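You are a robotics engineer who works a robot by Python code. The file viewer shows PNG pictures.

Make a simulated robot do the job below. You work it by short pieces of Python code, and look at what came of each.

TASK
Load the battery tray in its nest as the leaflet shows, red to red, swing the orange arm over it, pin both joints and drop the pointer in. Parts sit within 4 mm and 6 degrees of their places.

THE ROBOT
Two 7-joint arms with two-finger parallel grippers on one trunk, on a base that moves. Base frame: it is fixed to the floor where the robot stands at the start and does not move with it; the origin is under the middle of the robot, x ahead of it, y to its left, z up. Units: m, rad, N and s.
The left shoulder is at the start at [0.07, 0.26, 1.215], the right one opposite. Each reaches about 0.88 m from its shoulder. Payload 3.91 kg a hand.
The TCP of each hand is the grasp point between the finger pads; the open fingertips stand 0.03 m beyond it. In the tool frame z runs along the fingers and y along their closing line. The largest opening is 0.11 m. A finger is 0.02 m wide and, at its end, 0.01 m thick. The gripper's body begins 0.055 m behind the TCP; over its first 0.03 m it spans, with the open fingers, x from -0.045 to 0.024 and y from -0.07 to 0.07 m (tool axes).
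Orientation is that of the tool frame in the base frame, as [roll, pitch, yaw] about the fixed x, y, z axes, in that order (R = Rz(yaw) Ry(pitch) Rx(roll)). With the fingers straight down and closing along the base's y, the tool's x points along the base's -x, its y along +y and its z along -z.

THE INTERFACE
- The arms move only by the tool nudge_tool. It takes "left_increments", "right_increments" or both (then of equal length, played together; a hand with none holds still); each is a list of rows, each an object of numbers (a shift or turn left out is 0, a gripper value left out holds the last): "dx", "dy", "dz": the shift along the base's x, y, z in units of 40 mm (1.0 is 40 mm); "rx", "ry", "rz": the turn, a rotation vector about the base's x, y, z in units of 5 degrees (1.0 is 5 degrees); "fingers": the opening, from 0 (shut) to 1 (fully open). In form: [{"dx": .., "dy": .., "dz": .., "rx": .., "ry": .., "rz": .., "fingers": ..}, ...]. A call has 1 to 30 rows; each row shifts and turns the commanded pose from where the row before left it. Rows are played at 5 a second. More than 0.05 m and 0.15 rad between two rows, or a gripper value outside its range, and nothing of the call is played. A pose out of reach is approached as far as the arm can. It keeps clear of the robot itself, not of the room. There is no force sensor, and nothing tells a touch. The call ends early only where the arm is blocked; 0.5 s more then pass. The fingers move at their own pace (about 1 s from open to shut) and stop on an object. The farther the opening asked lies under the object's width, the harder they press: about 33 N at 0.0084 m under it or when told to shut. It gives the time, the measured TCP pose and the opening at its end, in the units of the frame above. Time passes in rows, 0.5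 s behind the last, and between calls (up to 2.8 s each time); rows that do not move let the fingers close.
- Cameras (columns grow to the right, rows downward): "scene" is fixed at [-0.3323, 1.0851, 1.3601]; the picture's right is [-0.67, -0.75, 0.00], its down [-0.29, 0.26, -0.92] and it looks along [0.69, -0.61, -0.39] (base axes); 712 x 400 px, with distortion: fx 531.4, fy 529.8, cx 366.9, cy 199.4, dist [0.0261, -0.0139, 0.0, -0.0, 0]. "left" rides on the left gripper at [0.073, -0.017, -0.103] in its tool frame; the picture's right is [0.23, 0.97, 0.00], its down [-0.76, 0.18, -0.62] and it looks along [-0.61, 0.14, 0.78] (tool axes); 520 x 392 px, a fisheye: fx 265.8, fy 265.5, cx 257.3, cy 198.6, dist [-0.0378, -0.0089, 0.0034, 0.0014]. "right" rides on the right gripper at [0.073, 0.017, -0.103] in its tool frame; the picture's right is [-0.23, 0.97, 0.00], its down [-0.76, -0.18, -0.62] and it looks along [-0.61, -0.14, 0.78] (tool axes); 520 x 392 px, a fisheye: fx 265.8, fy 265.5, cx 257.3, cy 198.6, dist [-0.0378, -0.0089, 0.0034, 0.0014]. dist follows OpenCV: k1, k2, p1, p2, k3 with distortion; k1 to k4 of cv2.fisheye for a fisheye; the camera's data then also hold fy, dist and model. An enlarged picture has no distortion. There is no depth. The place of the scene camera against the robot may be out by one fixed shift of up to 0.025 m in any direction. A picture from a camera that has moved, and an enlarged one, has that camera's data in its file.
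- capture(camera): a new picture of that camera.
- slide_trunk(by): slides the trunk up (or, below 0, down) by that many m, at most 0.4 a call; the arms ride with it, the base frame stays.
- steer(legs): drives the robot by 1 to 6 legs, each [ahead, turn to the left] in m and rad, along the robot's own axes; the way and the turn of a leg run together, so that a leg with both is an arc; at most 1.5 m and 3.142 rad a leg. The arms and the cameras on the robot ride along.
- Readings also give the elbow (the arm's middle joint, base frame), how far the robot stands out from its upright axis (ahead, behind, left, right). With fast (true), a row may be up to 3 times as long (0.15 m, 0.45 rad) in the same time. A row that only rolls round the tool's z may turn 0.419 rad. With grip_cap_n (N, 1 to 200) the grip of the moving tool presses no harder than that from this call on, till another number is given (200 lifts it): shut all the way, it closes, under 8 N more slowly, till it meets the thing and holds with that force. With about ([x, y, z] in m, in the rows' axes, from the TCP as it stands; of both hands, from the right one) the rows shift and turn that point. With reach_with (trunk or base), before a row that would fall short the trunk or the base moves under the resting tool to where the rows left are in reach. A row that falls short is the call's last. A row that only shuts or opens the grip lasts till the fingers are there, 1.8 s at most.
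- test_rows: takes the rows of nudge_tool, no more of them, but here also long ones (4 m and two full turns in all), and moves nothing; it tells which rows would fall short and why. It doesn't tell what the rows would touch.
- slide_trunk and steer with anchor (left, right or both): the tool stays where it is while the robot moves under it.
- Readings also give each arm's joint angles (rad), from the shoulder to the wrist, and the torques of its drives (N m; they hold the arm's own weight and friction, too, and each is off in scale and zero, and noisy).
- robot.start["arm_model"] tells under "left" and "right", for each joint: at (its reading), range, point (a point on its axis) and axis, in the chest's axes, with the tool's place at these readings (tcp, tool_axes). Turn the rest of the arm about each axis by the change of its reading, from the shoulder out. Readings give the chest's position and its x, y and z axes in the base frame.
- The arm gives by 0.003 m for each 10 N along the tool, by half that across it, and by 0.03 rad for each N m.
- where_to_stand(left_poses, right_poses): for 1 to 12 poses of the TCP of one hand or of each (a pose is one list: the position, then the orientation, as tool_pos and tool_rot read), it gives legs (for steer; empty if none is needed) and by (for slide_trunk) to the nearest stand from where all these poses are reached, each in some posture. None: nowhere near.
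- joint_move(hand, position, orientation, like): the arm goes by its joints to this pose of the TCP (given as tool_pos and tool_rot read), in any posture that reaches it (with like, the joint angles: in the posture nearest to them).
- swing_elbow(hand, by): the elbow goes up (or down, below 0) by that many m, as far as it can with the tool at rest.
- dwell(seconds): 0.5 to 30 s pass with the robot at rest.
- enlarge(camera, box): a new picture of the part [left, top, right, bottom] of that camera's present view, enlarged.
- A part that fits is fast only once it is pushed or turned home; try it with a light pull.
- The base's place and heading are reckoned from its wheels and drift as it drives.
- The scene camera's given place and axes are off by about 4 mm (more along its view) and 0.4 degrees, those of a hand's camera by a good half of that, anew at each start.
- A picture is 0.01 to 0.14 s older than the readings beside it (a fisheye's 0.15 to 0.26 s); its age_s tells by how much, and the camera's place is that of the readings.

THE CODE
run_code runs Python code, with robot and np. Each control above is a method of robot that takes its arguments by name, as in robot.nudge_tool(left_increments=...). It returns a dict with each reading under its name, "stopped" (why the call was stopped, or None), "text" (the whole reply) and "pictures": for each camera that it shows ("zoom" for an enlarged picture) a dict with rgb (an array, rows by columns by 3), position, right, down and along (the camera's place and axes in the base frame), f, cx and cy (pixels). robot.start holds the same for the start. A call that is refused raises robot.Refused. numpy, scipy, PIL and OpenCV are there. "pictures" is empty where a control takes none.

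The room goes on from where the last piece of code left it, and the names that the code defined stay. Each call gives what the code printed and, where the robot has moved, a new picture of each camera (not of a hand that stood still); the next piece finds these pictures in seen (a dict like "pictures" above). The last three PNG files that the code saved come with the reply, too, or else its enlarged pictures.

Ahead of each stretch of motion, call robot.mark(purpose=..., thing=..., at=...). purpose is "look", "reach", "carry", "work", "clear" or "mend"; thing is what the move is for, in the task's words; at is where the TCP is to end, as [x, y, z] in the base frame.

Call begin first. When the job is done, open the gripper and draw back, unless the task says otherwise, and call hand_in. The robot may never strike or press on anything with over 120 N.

Request:
begin()

```text
The code runs in /workdir/runs/start0.
time_s: 0.0
left_tool_pos: [0.3488, 0.5293, 1.1858]
left_tool_rot: [-3.14, 0.001, 3.141]
left_grip_width: 0.11
left_joint angles: [0.014, 2.299, 0.047, 1.981, -1.281, 0.681, 2.098]
left_joint torques: [7.96, 16.24, 4.86, -3.36, -0.21, -0.12, -0.03]
left_elbow: [0.0972, 0.5418, 1.4682]
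right_tool_pos: [0.3166, 0.011, 1.2589]
right_tool_rot: [3.141, -0.002, 3.138]
right_grip_width: 0.1099
right_joint angles: [2.421, 0.035, -1.408, 1.899, -1.393, 0.853, -2.693]
right_joint torques: [12.21, 4.67, 4.72, -4.98, -0.07, -0.03, 0.05]
right_elbow: [0.3149, -0.2438, 1.503]
trunk travel left (down, up): [-0.725, 0.215]
robot x, y, heading: [0.0017, 0.0027, 0.005]
stands out: [0.4, 0.284, 0.622, 0.323]
chest position: [0.0005, -0.0001, 1.2138]
chest axes: [[1.0, 0.0, -0.0001], [0.0, 1.0, -0.0002], [0.0001, 0.0002, 1.0]]
at 0 s; pictures: scene, right, left
```

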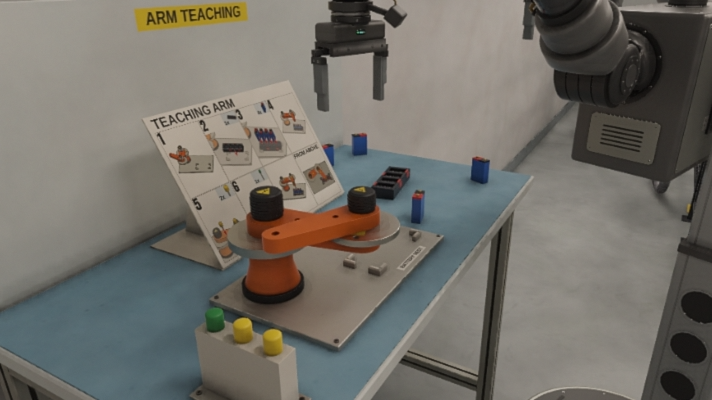

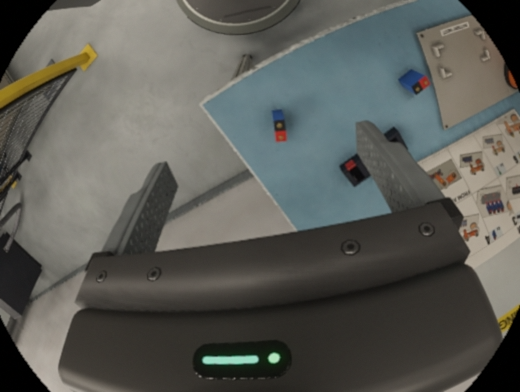

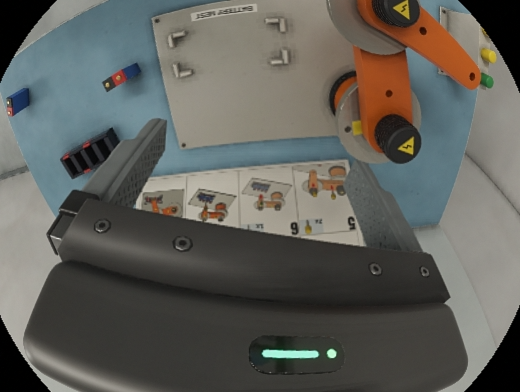

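```python
from PIL import Image
import cv2
print(robot.start.keys())
print({k:(v if k!='rgb' else v.shape) for k,v in robot.start['pictures']['scene'].items()})
print({k:(v if k!='rgb' else v.shape) for k,v in robot.start['pictures']['left'].items()})
print(robot.start['arm_model'])
r=robot.enlarge(camera='scene',box=[135,70,355,275])
z=r['pictures']['zoom']
print({k:(v if k!='rgb' else v.shape) for k,v in z.items()})
```

```text
dict_keys(['stopped', 'text', 'time_s', 'left_tool_pos', 'left_tool_rot', 'left_grip_width', 'left_joint angles', 'left_joint torques', 'left_elbow', 'right_tool_pos', 'right_tool_rot', 'right_grip_width', 'right_joint angles', 'right_joint torques', 'right_elbow', 'trunk travel left (down, up)', 'robot x, y, heading', 'stands out', 'chest position', 'chest axes', 'pictures', 'arm_model'])
{'position': array([-0.3323,  1.0851,  1.3601]), 'right': array([-0.6663, -0.7457,  0.    ]), 'down': array([-0.2922,  0.2611, -0.92  ]), 'along': array([ 0.6861, -0.613 , -0.3918]), 'f': 531.4, 'cx': 366.9, 'cy': 199.4, 'fy': 529.8, 'dist': array([ 0.0261, -0.0139,  0.    , -0.    ,  0.    ]), 'model': 'radial', 'age_s': 0.078, 'rgb': (400, 712, 3)}
{'position': array([0.2748, 0.5114, 1.289 ]), 'right': array([-0.2273,  0.9738, -0.0015]), 'down': array([0.7615, 0.1787, 0.6231]), 'along': array([ 0.6071,  0.1405, -0.7821]), 'f': 265.8, 'cx': 257.3, 'cy': 198.6, 'fy': 265.5, 'dist': array([-0.0378, -0.0089,  0.0034,  0.0014]), 'model': 'fisheye', 'age_s': 0.211, 'rgb': (392, 520, 3)}
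{'left': {'at': [0.01326, 2.2993, 0.04643, 1.9813, -1.28125, 0.68103, 2.09736], 'range': [[-1.15192, 2.96706], [-0.40143, 2.56563], [-2.56563, 2.56563], [0.03491, 2.51327], [-1.46608, 1.46608], [-2.00713, 2.00713], [-3.00197, 3.00197]], 'point': [[0.0699, 0.1875, 0.0001], [0.0699, 0.2599, 0.0001], [0.0689, 0.3446, 0.0757], [0.0975, 0.5412, 0.2536], [0.3228, 0.4864, 0.2216], [0.3474, 0.5286, 0.1614], [0.3474, 0.5286, 0.1064]], 'axis': [[0.0, -1.0, -0.0002], [0.9999, 0.0, 0.0133], [0.0089, -0.7461, -0.6658], [0.0564, 0.6652, -0.7446], [-0.3903, -0.6717, -0.6296], [-0.8646, 0.5025, 0.0], [-0.0001, 0.0, 1.0]], 'slides': [False, False, False, False, False, False, False], 'tcp': [0.3474, 0.5286, -0.0286], 'tool_axes': [[-1.0, -0.0002, -0.0001], [-0.0002, 1.0, 0.0], [0.0001, 0.0, -1.0]]}, 'right': {'at': [2.42112, 0.03491, -1.40796, 1.89822, -1.39312, 0.85399, -2.69304], 'range': [[-1.15192, 2.96706], [-0.40143, 2.56563], [-2.56563, 2.56563], [0.03491, 2.51327], [-1.46608, 1.46608], [-2.00713, 2.00713], [-3.00197, 3.00197]], 'point': [[0.0699, -0.1881, 0.0], [0.0699, -0.2604, 0.0], [0.1447, -0.2644, 0.0853], [0.3162, -0.2431, 0.2884], [0.2637, -0.015, 0.2849], [0.3164, 0.0103, 0.234], [0.3163, 0.0103, 0.179]], 'axis': [[0.0, -1.0, -0.0002], [0.7516, 0.0002, -0.6596], [0.6592, -0.0351, 0.7511], [-0.7454, -0.1621, 0.6466], [0.5924, 0.2838, 0.754], [-0.4326, 0.9016, 0.0005], [-0.0001, 0.0006, -1.0]], 'slides': [False, False, False, False, False, False, False], 'tcp': [0.3163, 0.0104, 0.044], 'tool_axes': [[-1.0, 0.0011, 0.0001], [0.0011, 1.0, 0.0006], [-0.0001, 0.0006, -1.0]]}}
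{'position': array([-0.3323,  1.0851,  1.3601]), 'right': array([-0.6663, -0.7457,  0.    ]), 'down': array([-0.2922,  0.2611, -0.92  ]), 'along': array([ 0.6861, -0.613 , -0.3918]), 'f': 1029.0, 'cx': 590.9, 'cy': 250.9, 'age_s': 0.078, 'rgb': (398, 712, 3)}
at 0 s; pictures: 002_zoom.png
```

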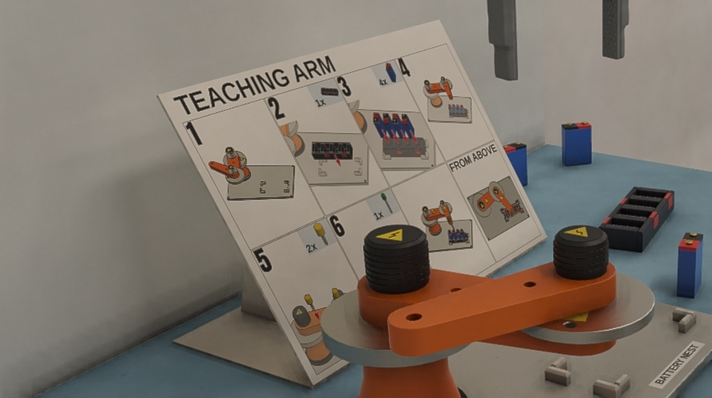

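```python
def zoom(cam,box,name=None,scale=1):
    r=robot.enlarge(camera=cam,box=[int(round(b)) for b in box]); z=r['pictures']['zoom']
    if name:
        im=Image.fromarray(z['rgb'])
        if scale!=1: im=im.resize((int(im.width*scale),int(im.height*scale)),Image.LANCZOS)
        im.save(name)
    return z
zoom('scene',[150,115,255,180],'a.png',1.5)
zoom('scene',[235,95,340,160],'b.png',1.5)
zoom('scene',[245,145,350,210],'c.png',1.5)
```

```text
at 0 s; pictures: a.png, b.png, c.png
```

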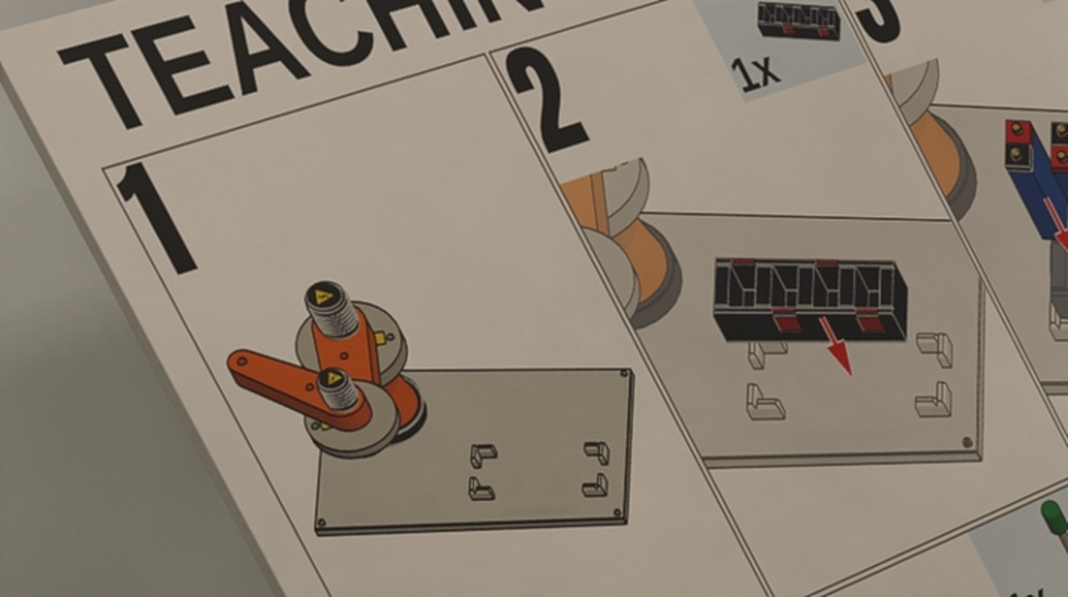

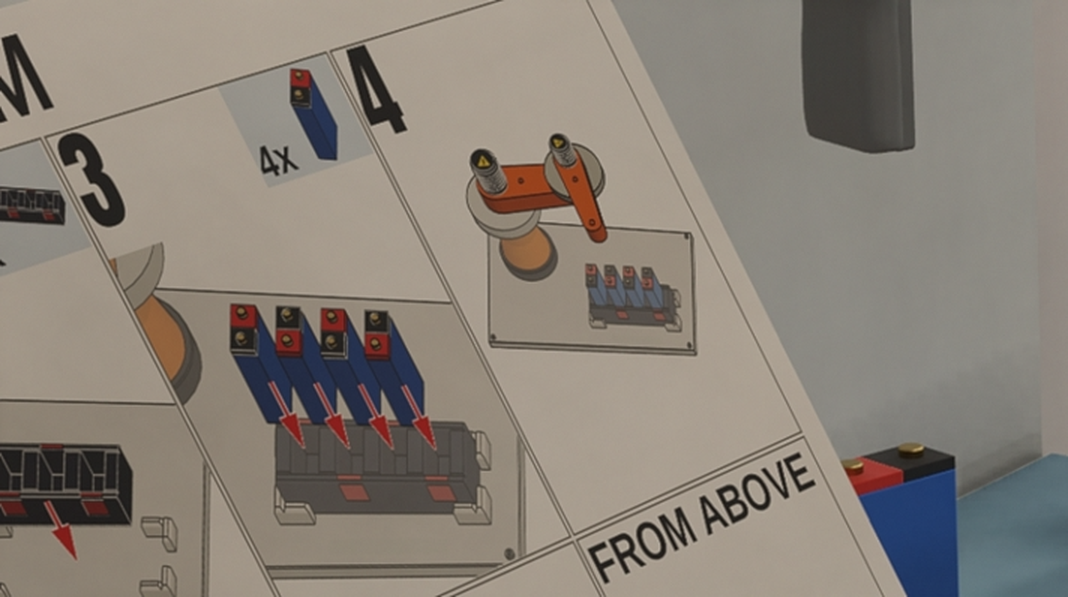

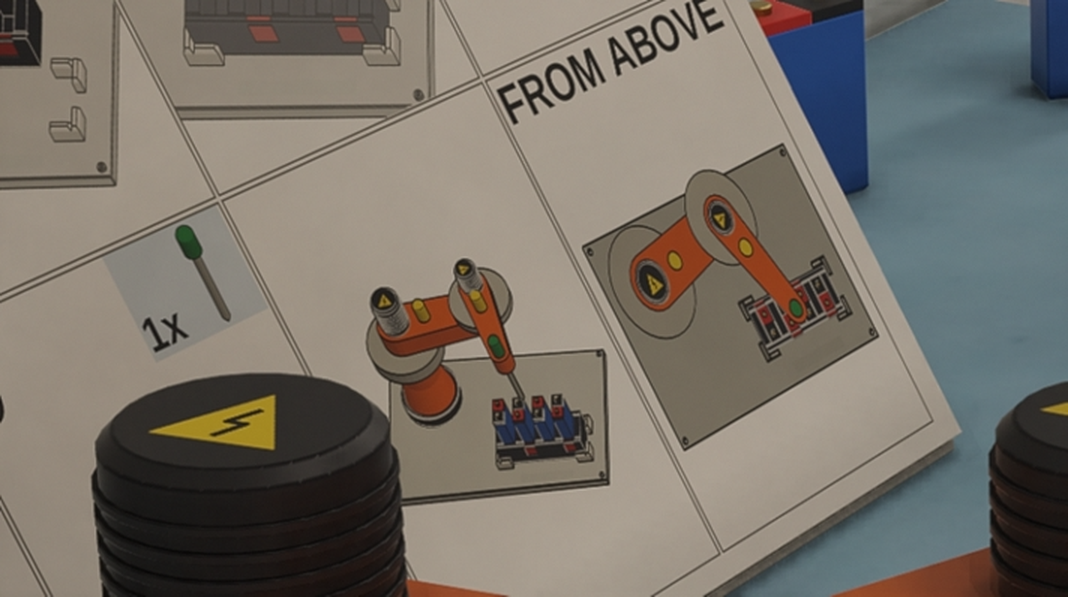

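```python
zoom('scene',[185,185,290,275],'a.png',1.5)
zoom('scene',[205,170,450,350],'b.png',1.5)
zoom('scene',[310,120,510,235],'c.png',1.5)
```

```text
at 0 s; pictures: a.png, b.png, c.png
```

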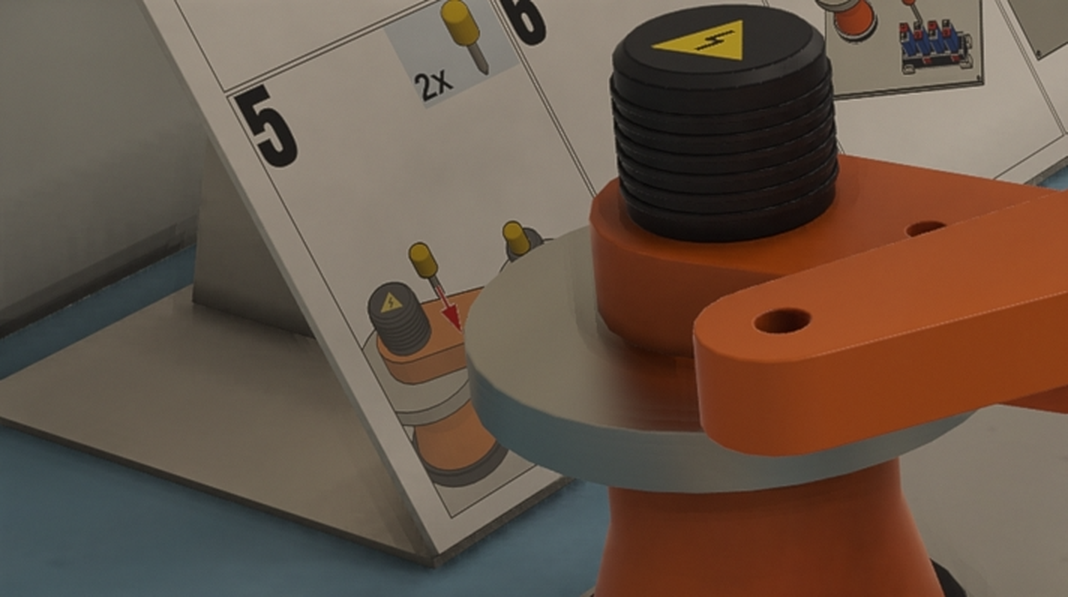

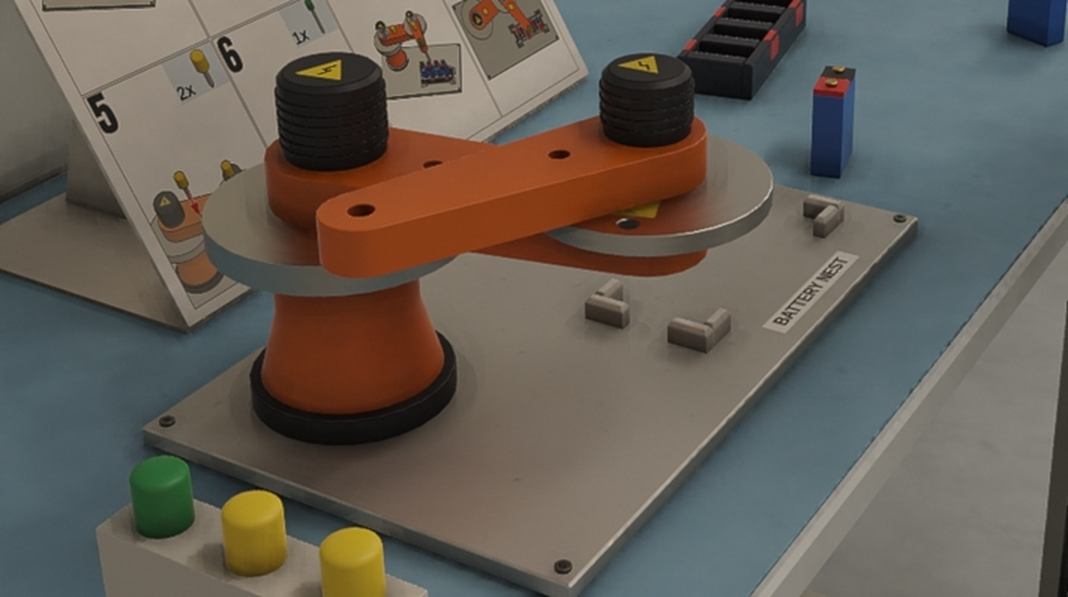

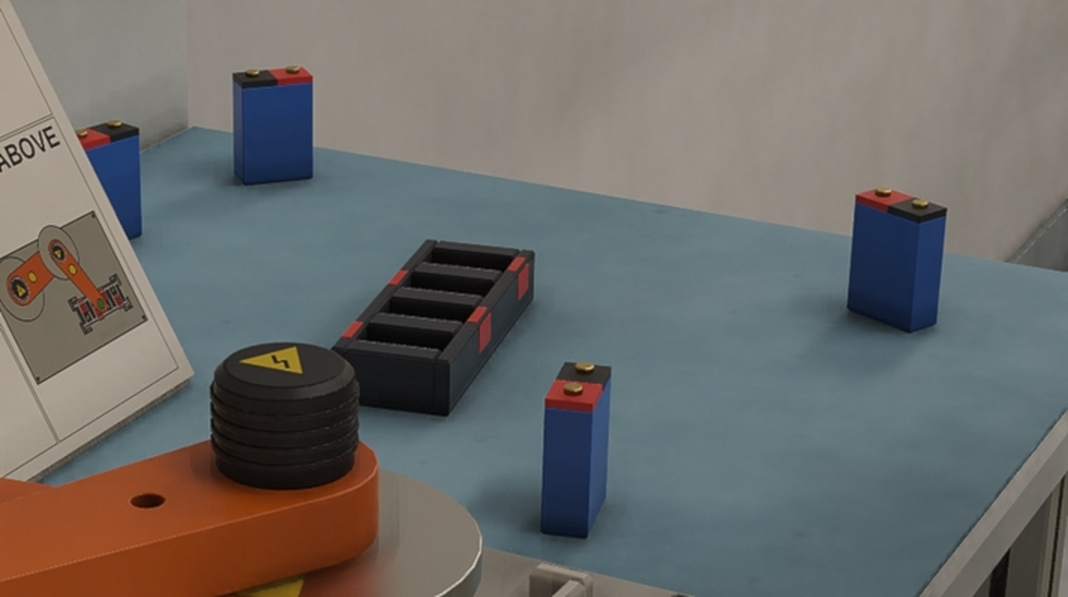

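```python
zoom('left',[130,150,380,260],'a.png',1.5)
zoom('left',[300,0,520,180],'b.png',1.5)
zoom('left',[140,0,340,160],'c.png',1.5)
```

```text
at 0 s; pictures: a.png, b.png, c.png
```

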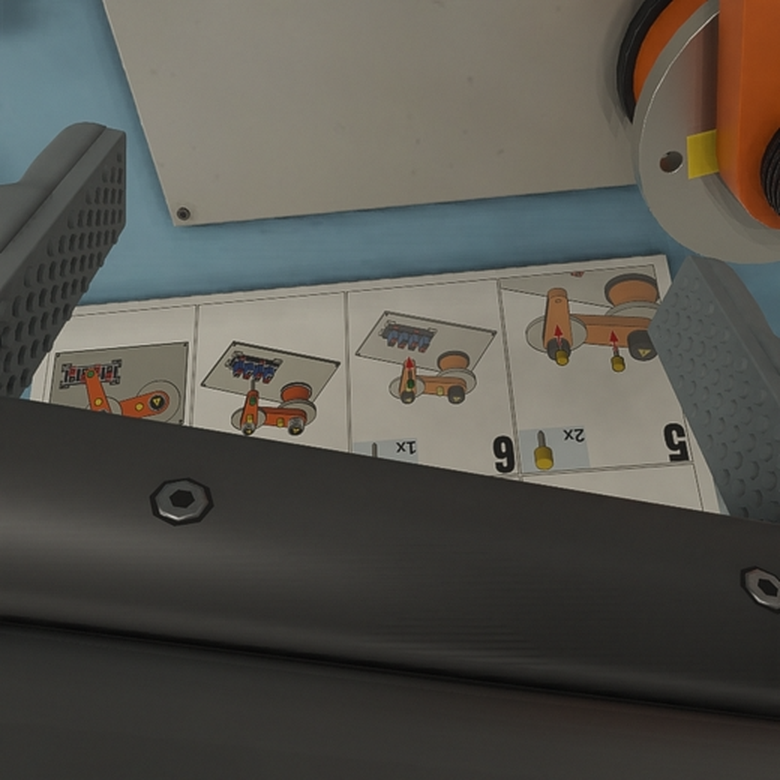

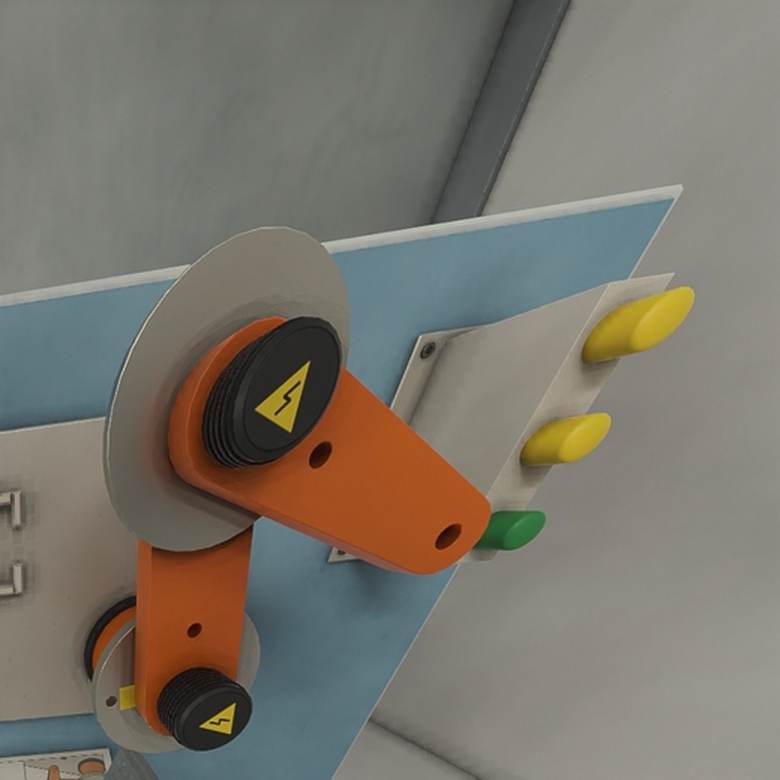

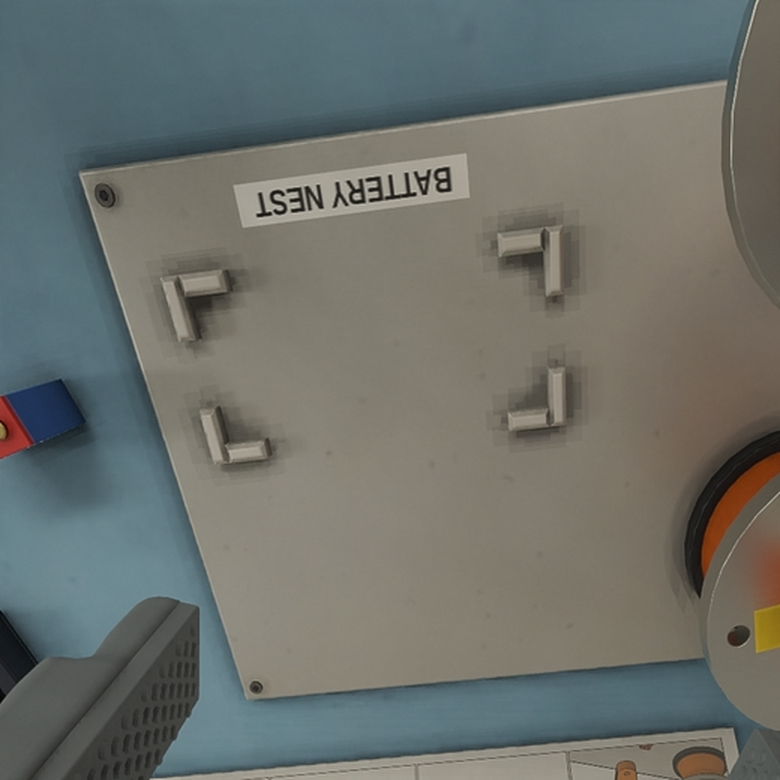

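```python
import pickle
def ray(p,u,v):
    x=(u-p['cx'])/p['f']; y=(v-p['cy'])/p.get('fy',p['f'])
    m=p.get('model',None)
    if m=='fisheye':
        rd=np.hypot(x,y); k=p['dist']; th=rd
        for _ in range(20):
            f=th*(1+k[0]*th**2+k[1]*th**4+k[2]*th**6+k[3]*th**8)-rd
            df=1+3*k[0]*th**2+5*k[1]*th**4+7*k[2]*th**6+9*k[3]*th**8
            th-=f/df
        s=np.sin(th)/max(rd,1e-9); c=np.array([x*s,y*s,np.cos(th)])
    elif m=='radial':
        k=p['dist']; xu,yu=x,y
        for _ in range(20):
            r2=xu*xu+yu*yu; g=1+k[0]*r2+k[1]*r2*r2
            xu,yu=x/g,y/g
        c=np.array([xu,yu,1.])
    else: c=np.array([x,y,1.])
    d=c[0]*np.array(p['right'])+c[1]*np.array(p['down'])+c[2]*np.array(p['along'])
    return np.array(p['position'],float),d/np.linalg.norm(d)
def proj(p,P):
    P=np.atleast_2d(np.array(P,float)); q=P-np.array(p['position'])
    X=q@np.array(p['right']);Y=q@np.array(p['down']);Z=q@np.array(p['along'])
    m=p.get('model',None)
    if m=='fisheye':
        r=np.hypot(X,Y); th=np.arctan2(r,Z); k=p['dist']
        td=th*(1+k[0]*th**2+k[1]*th**4+k[2]*th**6+k[3]*th**8)
        x=X/np.maximum(r,1e-12)*td;y=Y/np.maximum(r,1e-12)*td
    else:
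        x=X/Z;y=Y/Z
        if m=='radial':
            k=p['dist'];r2=x*x+y*y;g=1+k[0]*r2+k[1]*r2*r2;x=x*g;y=y*g
    return np.stack([x*p['f']+p['cx'],y*p.get('fy',p['f'])+p['cy']],1)
def onz(p,u,v,z):
    o,d=ray(p,u,v); return o+d*(z-o[2])/d[2]
def tri(rays):
    A=np.zeros((3,3));b=np.zeros(3)
    for o,d in rays:
        M=np.eye(3)-np.outer(d,d);A+=M;b+=M@o
    P=np.linalg.solve(A,b)
    return P,[float(np.linalg.norm(np.cross(P-o,d))) for o,d in rays]
np.set_printoptions(precision=4,suppress=True,linewidth=160)
S0=robot.start['pictures']
zoom('scene',[205,130,265,170],'a.png',1.6)
zoom('scene',[240,120,300,160],'b.png',1.6)
zoom('scene',[290,155,345,197],'c.png',1.6)
```

```text
at 0 s; pictures: a.png, b.png, c.png
```

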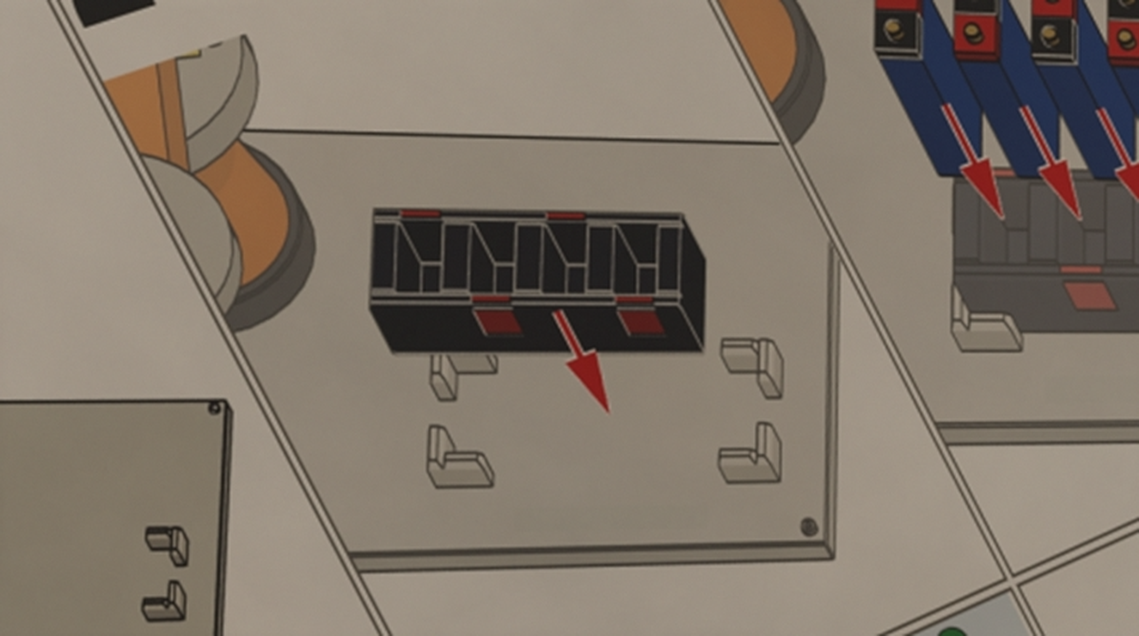

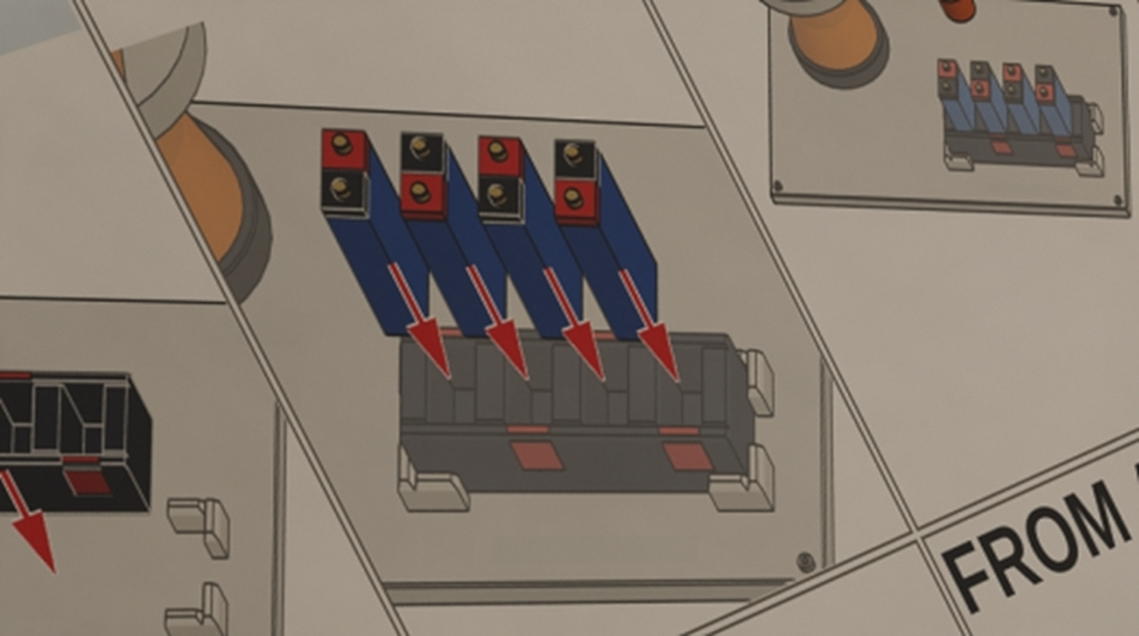

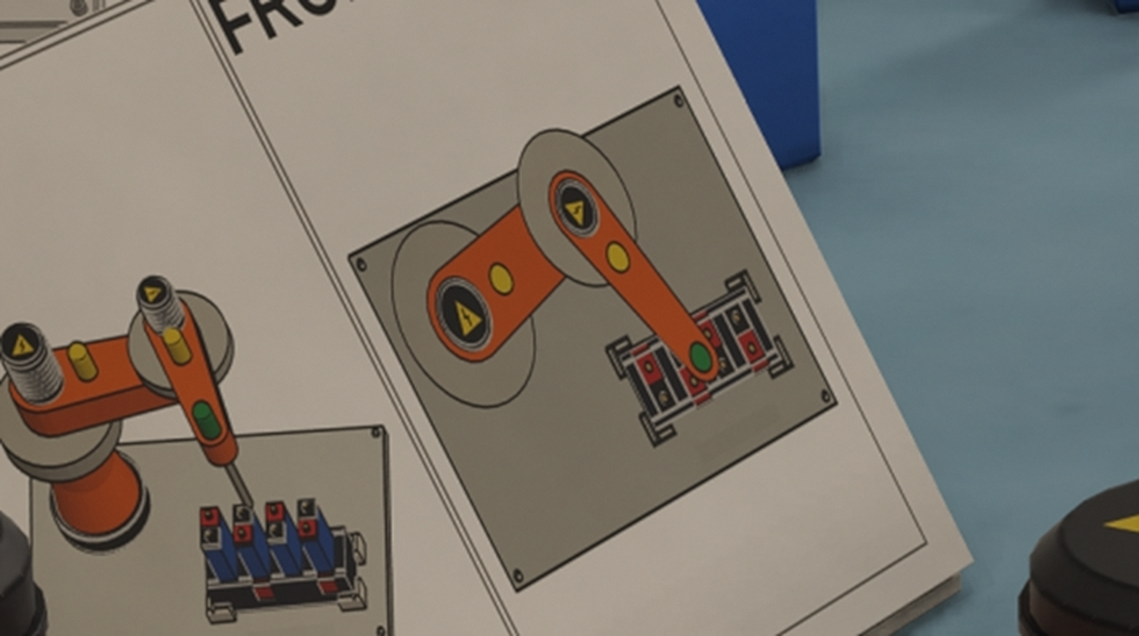

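```python
Z={}
def zz(key,cam,box,fn=None,scale=2):
    z=zoom(cam,box); Z[key]=z
    if fn: show(z,fn,scale)
    return z
def show(z,fn,scale=2,pts=None,lines=None,grid=True):
    im=cv2.resize(z['rgb'],None,fx=scale,fy=scale,interpolation=cv2.INTER_CUBIC).copy()
    H,W=z['rgb'].shape[:2]
    f=lambda a:(np.array(a,float)+0.5)*scale-0.5
    if grid:
        for x in range(0,W,50):
            X=int(round(f(x)));cv2.line(im,(X,0),(X,8),(255,255,0),1);cv2.putText(im,str(x),(X+2,20),0,0.4,(255,255,0),1)
        for y in range(0,H,50):
            Y=int(round(f(y)));cv2.line(im,(0,Y),(8,Y),(255,255,0),1);cv2.putText(im,str(y),(10,Y+4),0,0.4,(255,255,0),1)
    if pts is not None:
        for q in proj(z,pts):
            X,Y=f(q)
            if abs(X)<1e4 and abs(Y)<1e4: cv2.drawMarker(im,(int(round(X)),int(round(Y))),(0,255,0),cv2.MARKER_CROSS,9,1)
    if lines is not None:
        for L in lines:
            q=f(proj(z,L))
            if np.abs(q).max()<1e4: cv2.polylines(im,[np.round(q*16).astype(np.int32)],False,(0,255,0),1,cv2.LINE_AA,4)
    Image.fromarray(im).save(fn)
zz('r1','right',[390,5,520,135],'a.png')
zz('r2','right',[240,75,400,215],'b.png')
zz('l1','left',[0,40,160,200],'c.png')
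for k in Z: print(k,Z[k]['rgb'].shape,Z[k]['f'],Z[k]['cx'],Z[k]['cy'],Z[k]['along'])
```

```text
r1 (520, 520, 3) 277.6 -75.6 595.2 [ 0.6055 -0.1428 -0.7829]
r2 (520, 520, 3) 700.9 49.6 439.5 [ 0.6055 -0.1428 -0.7829]
l1 (520, 520, 3) 241.5 517.7 517.7 [ 0.6071  0.1405 -0.7821]
at 0 s; pictures: a.png, b.png, c.png
```

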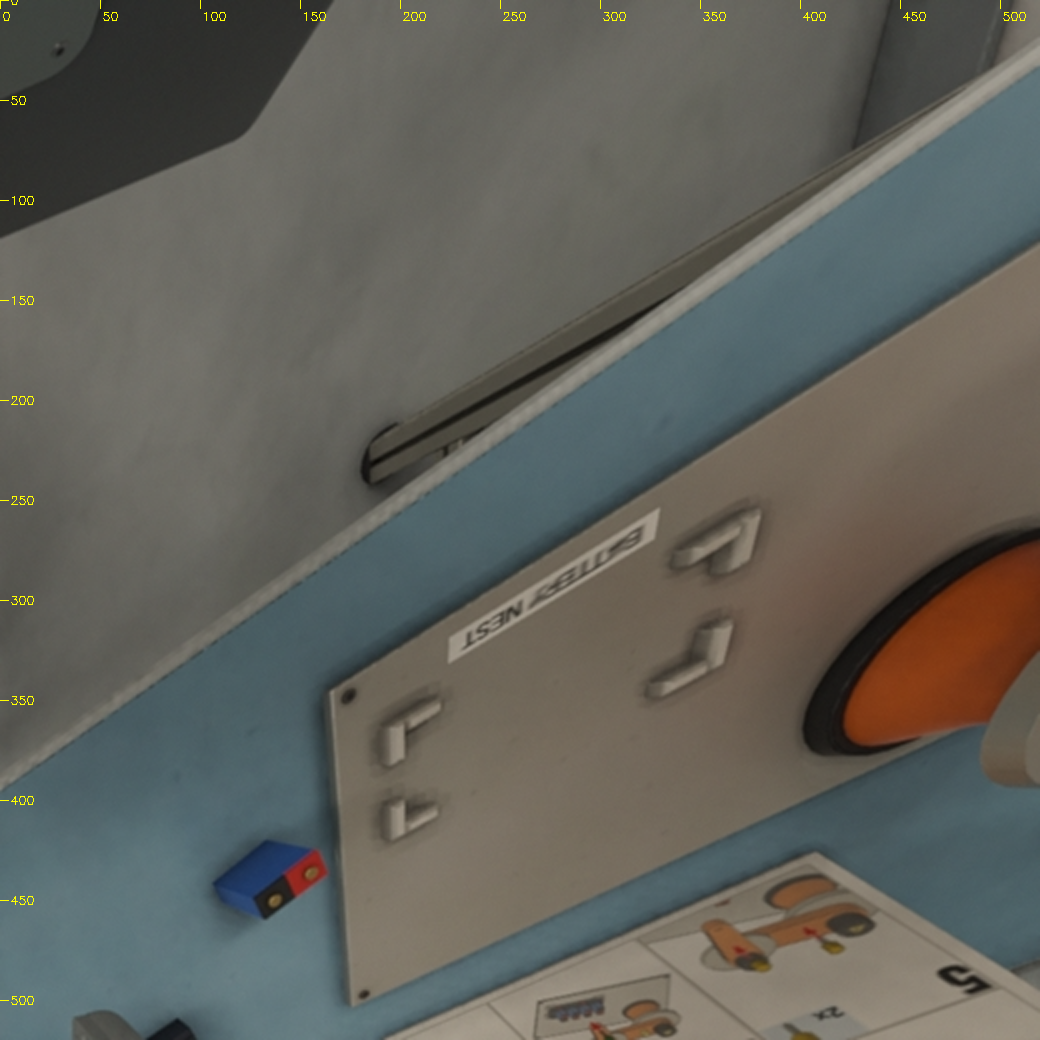

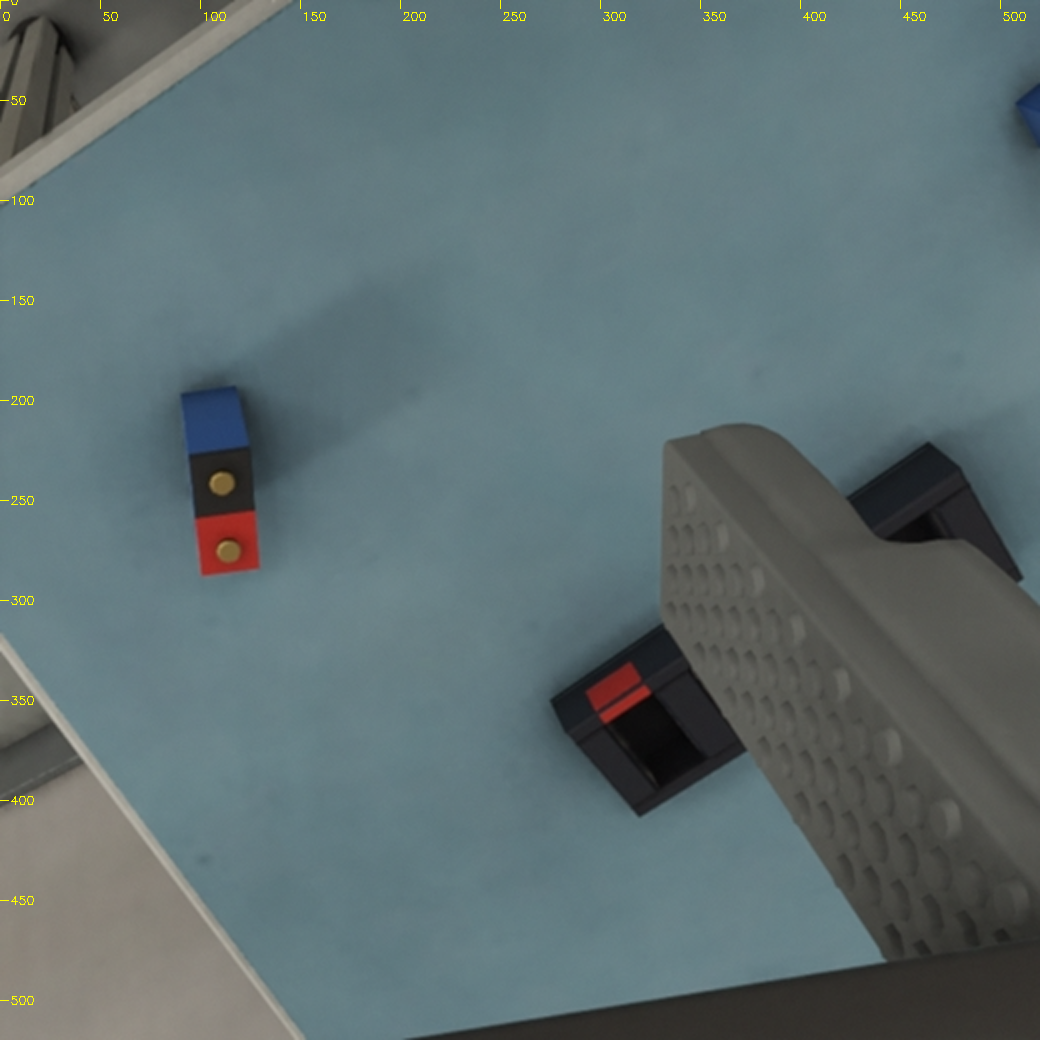

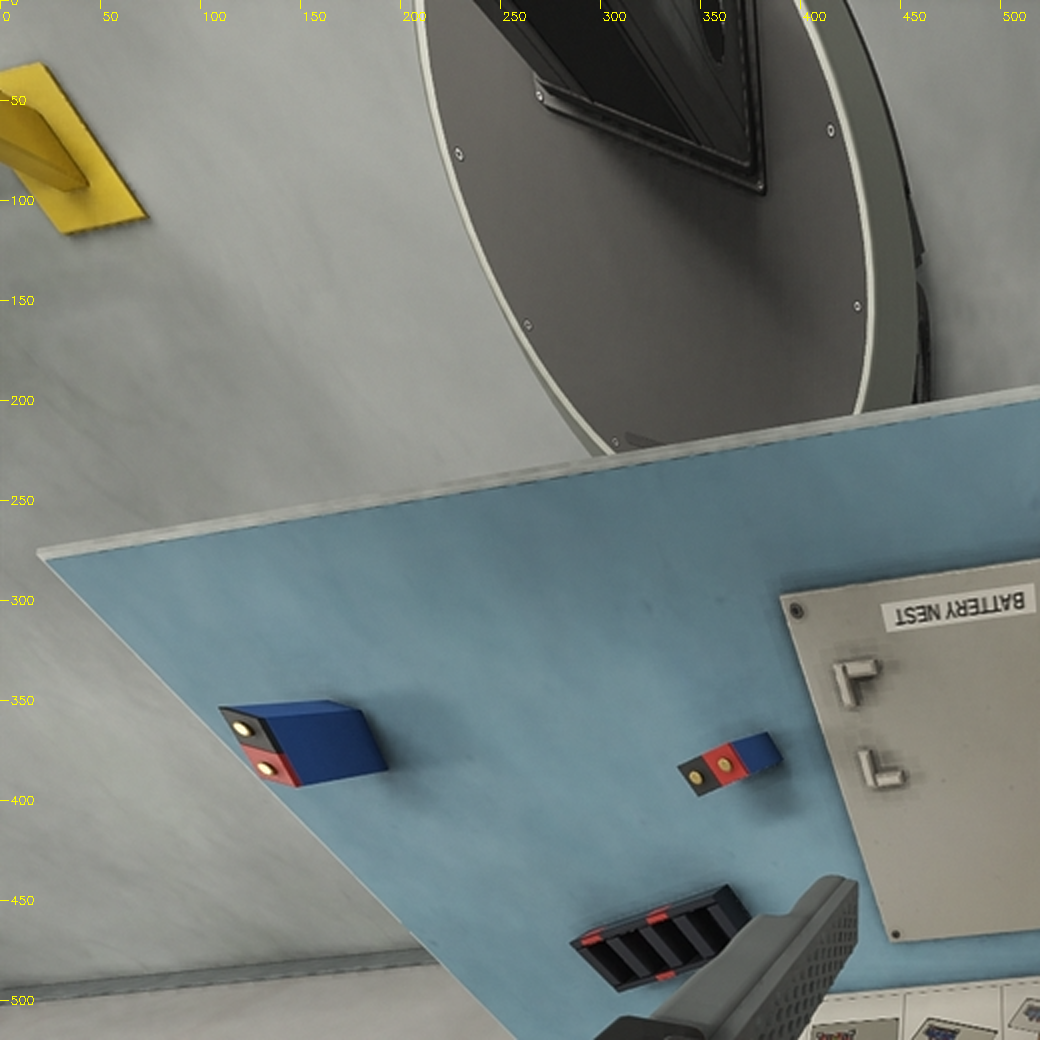

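```python
def R_(k,u,v,s=2): return ray(Z[k],(u+.5)/s-.5,(v+.5)/s-.5)
obs={'sNR':[('r1',348,695),('l1',796,610)],'sFR':[('r1',363,994),('l1',896,934)],
'Ab':[('r1',274,901),('l1',695,777)],'Ar':[('r1',310,873),('l1',724,765)],
'Bb':[('r2',222,483),('l1',242,729)],'Br':[('r2',229,551),('l1',266,769)]}
for k,o in obs.items(): print(k,*tri([R_(*a) for a in o]))
zz('s1','scene',[365,150,500,245],'a.png')
zz('s2','scene',[315,125,420,185],'b.png')
zz('s3','scene',[200,175,450,355],'c.png')
```

```text
sNR [0.2905 0.3543 0.8717] [0.0004648180958569485, 0.00046481809585704586]
sFR [0.5097 0.4293 0.8712] [0.000475538908960023, 0.000475538908959848]
Ab [0.3929 0.3018 0.9256] [0.000926499359557187, 0.0009264993595570935]
Ar [0.3803 0.322  0.9254] [0.00040070674248579016, 0.00040070674248585575]
Bb [0.429  0.0251 0.9261] [0.0007671897582738897, 0.0007671897582737509]
Br [0.4528 0.0233 0.9261] [0.0008336934906932744, 0.0008336934906933004]
at 0 s; pictures: a.png, b.png, c.png
```

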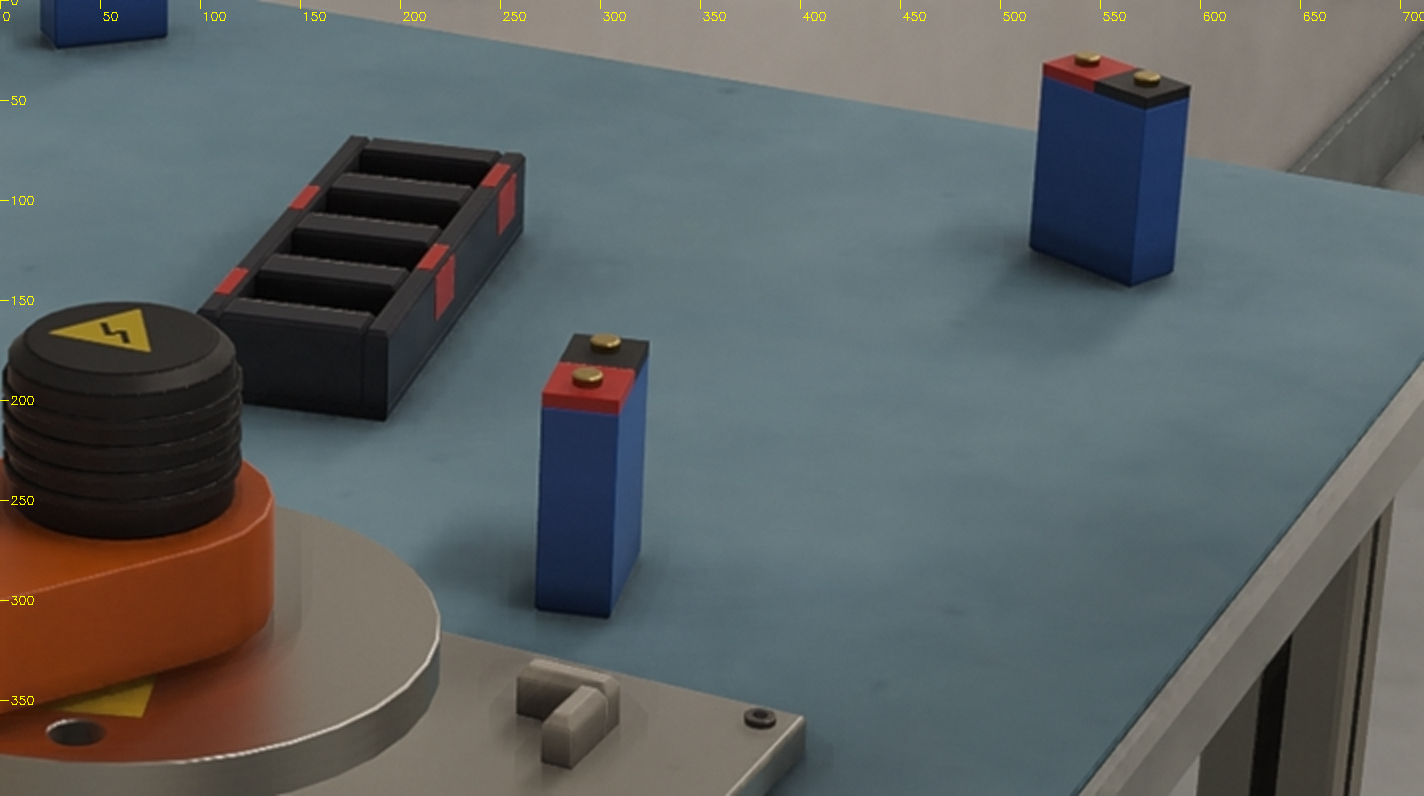

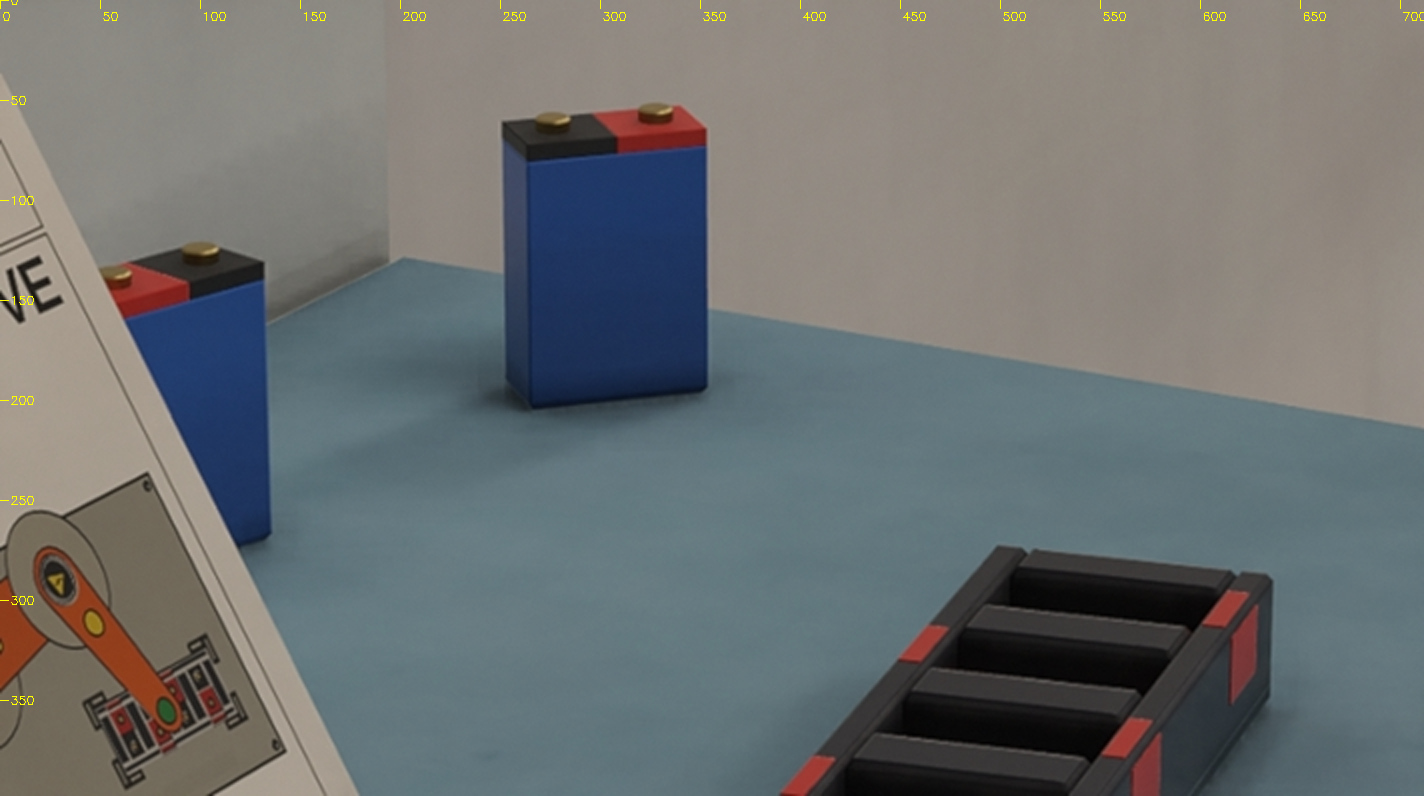

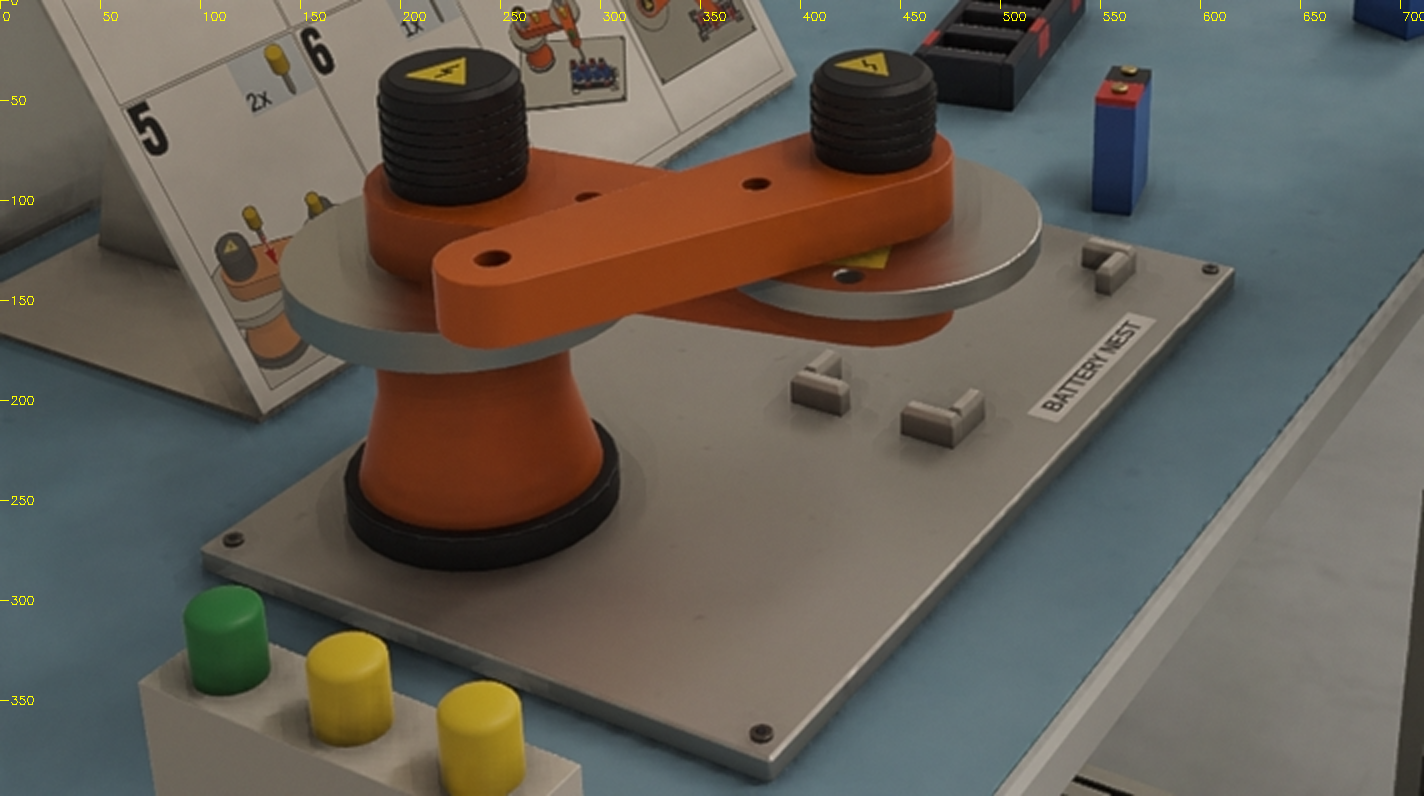

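```python
zz('l2','left',[160,5,300,95],'a.png')
zz('l3','left',[320,60,430,170],'b.png')
zz('l4','left',[400,5,505,105],'c.png')
```

```text
at 0 s; pictures: a.png, b.png, c.png
```

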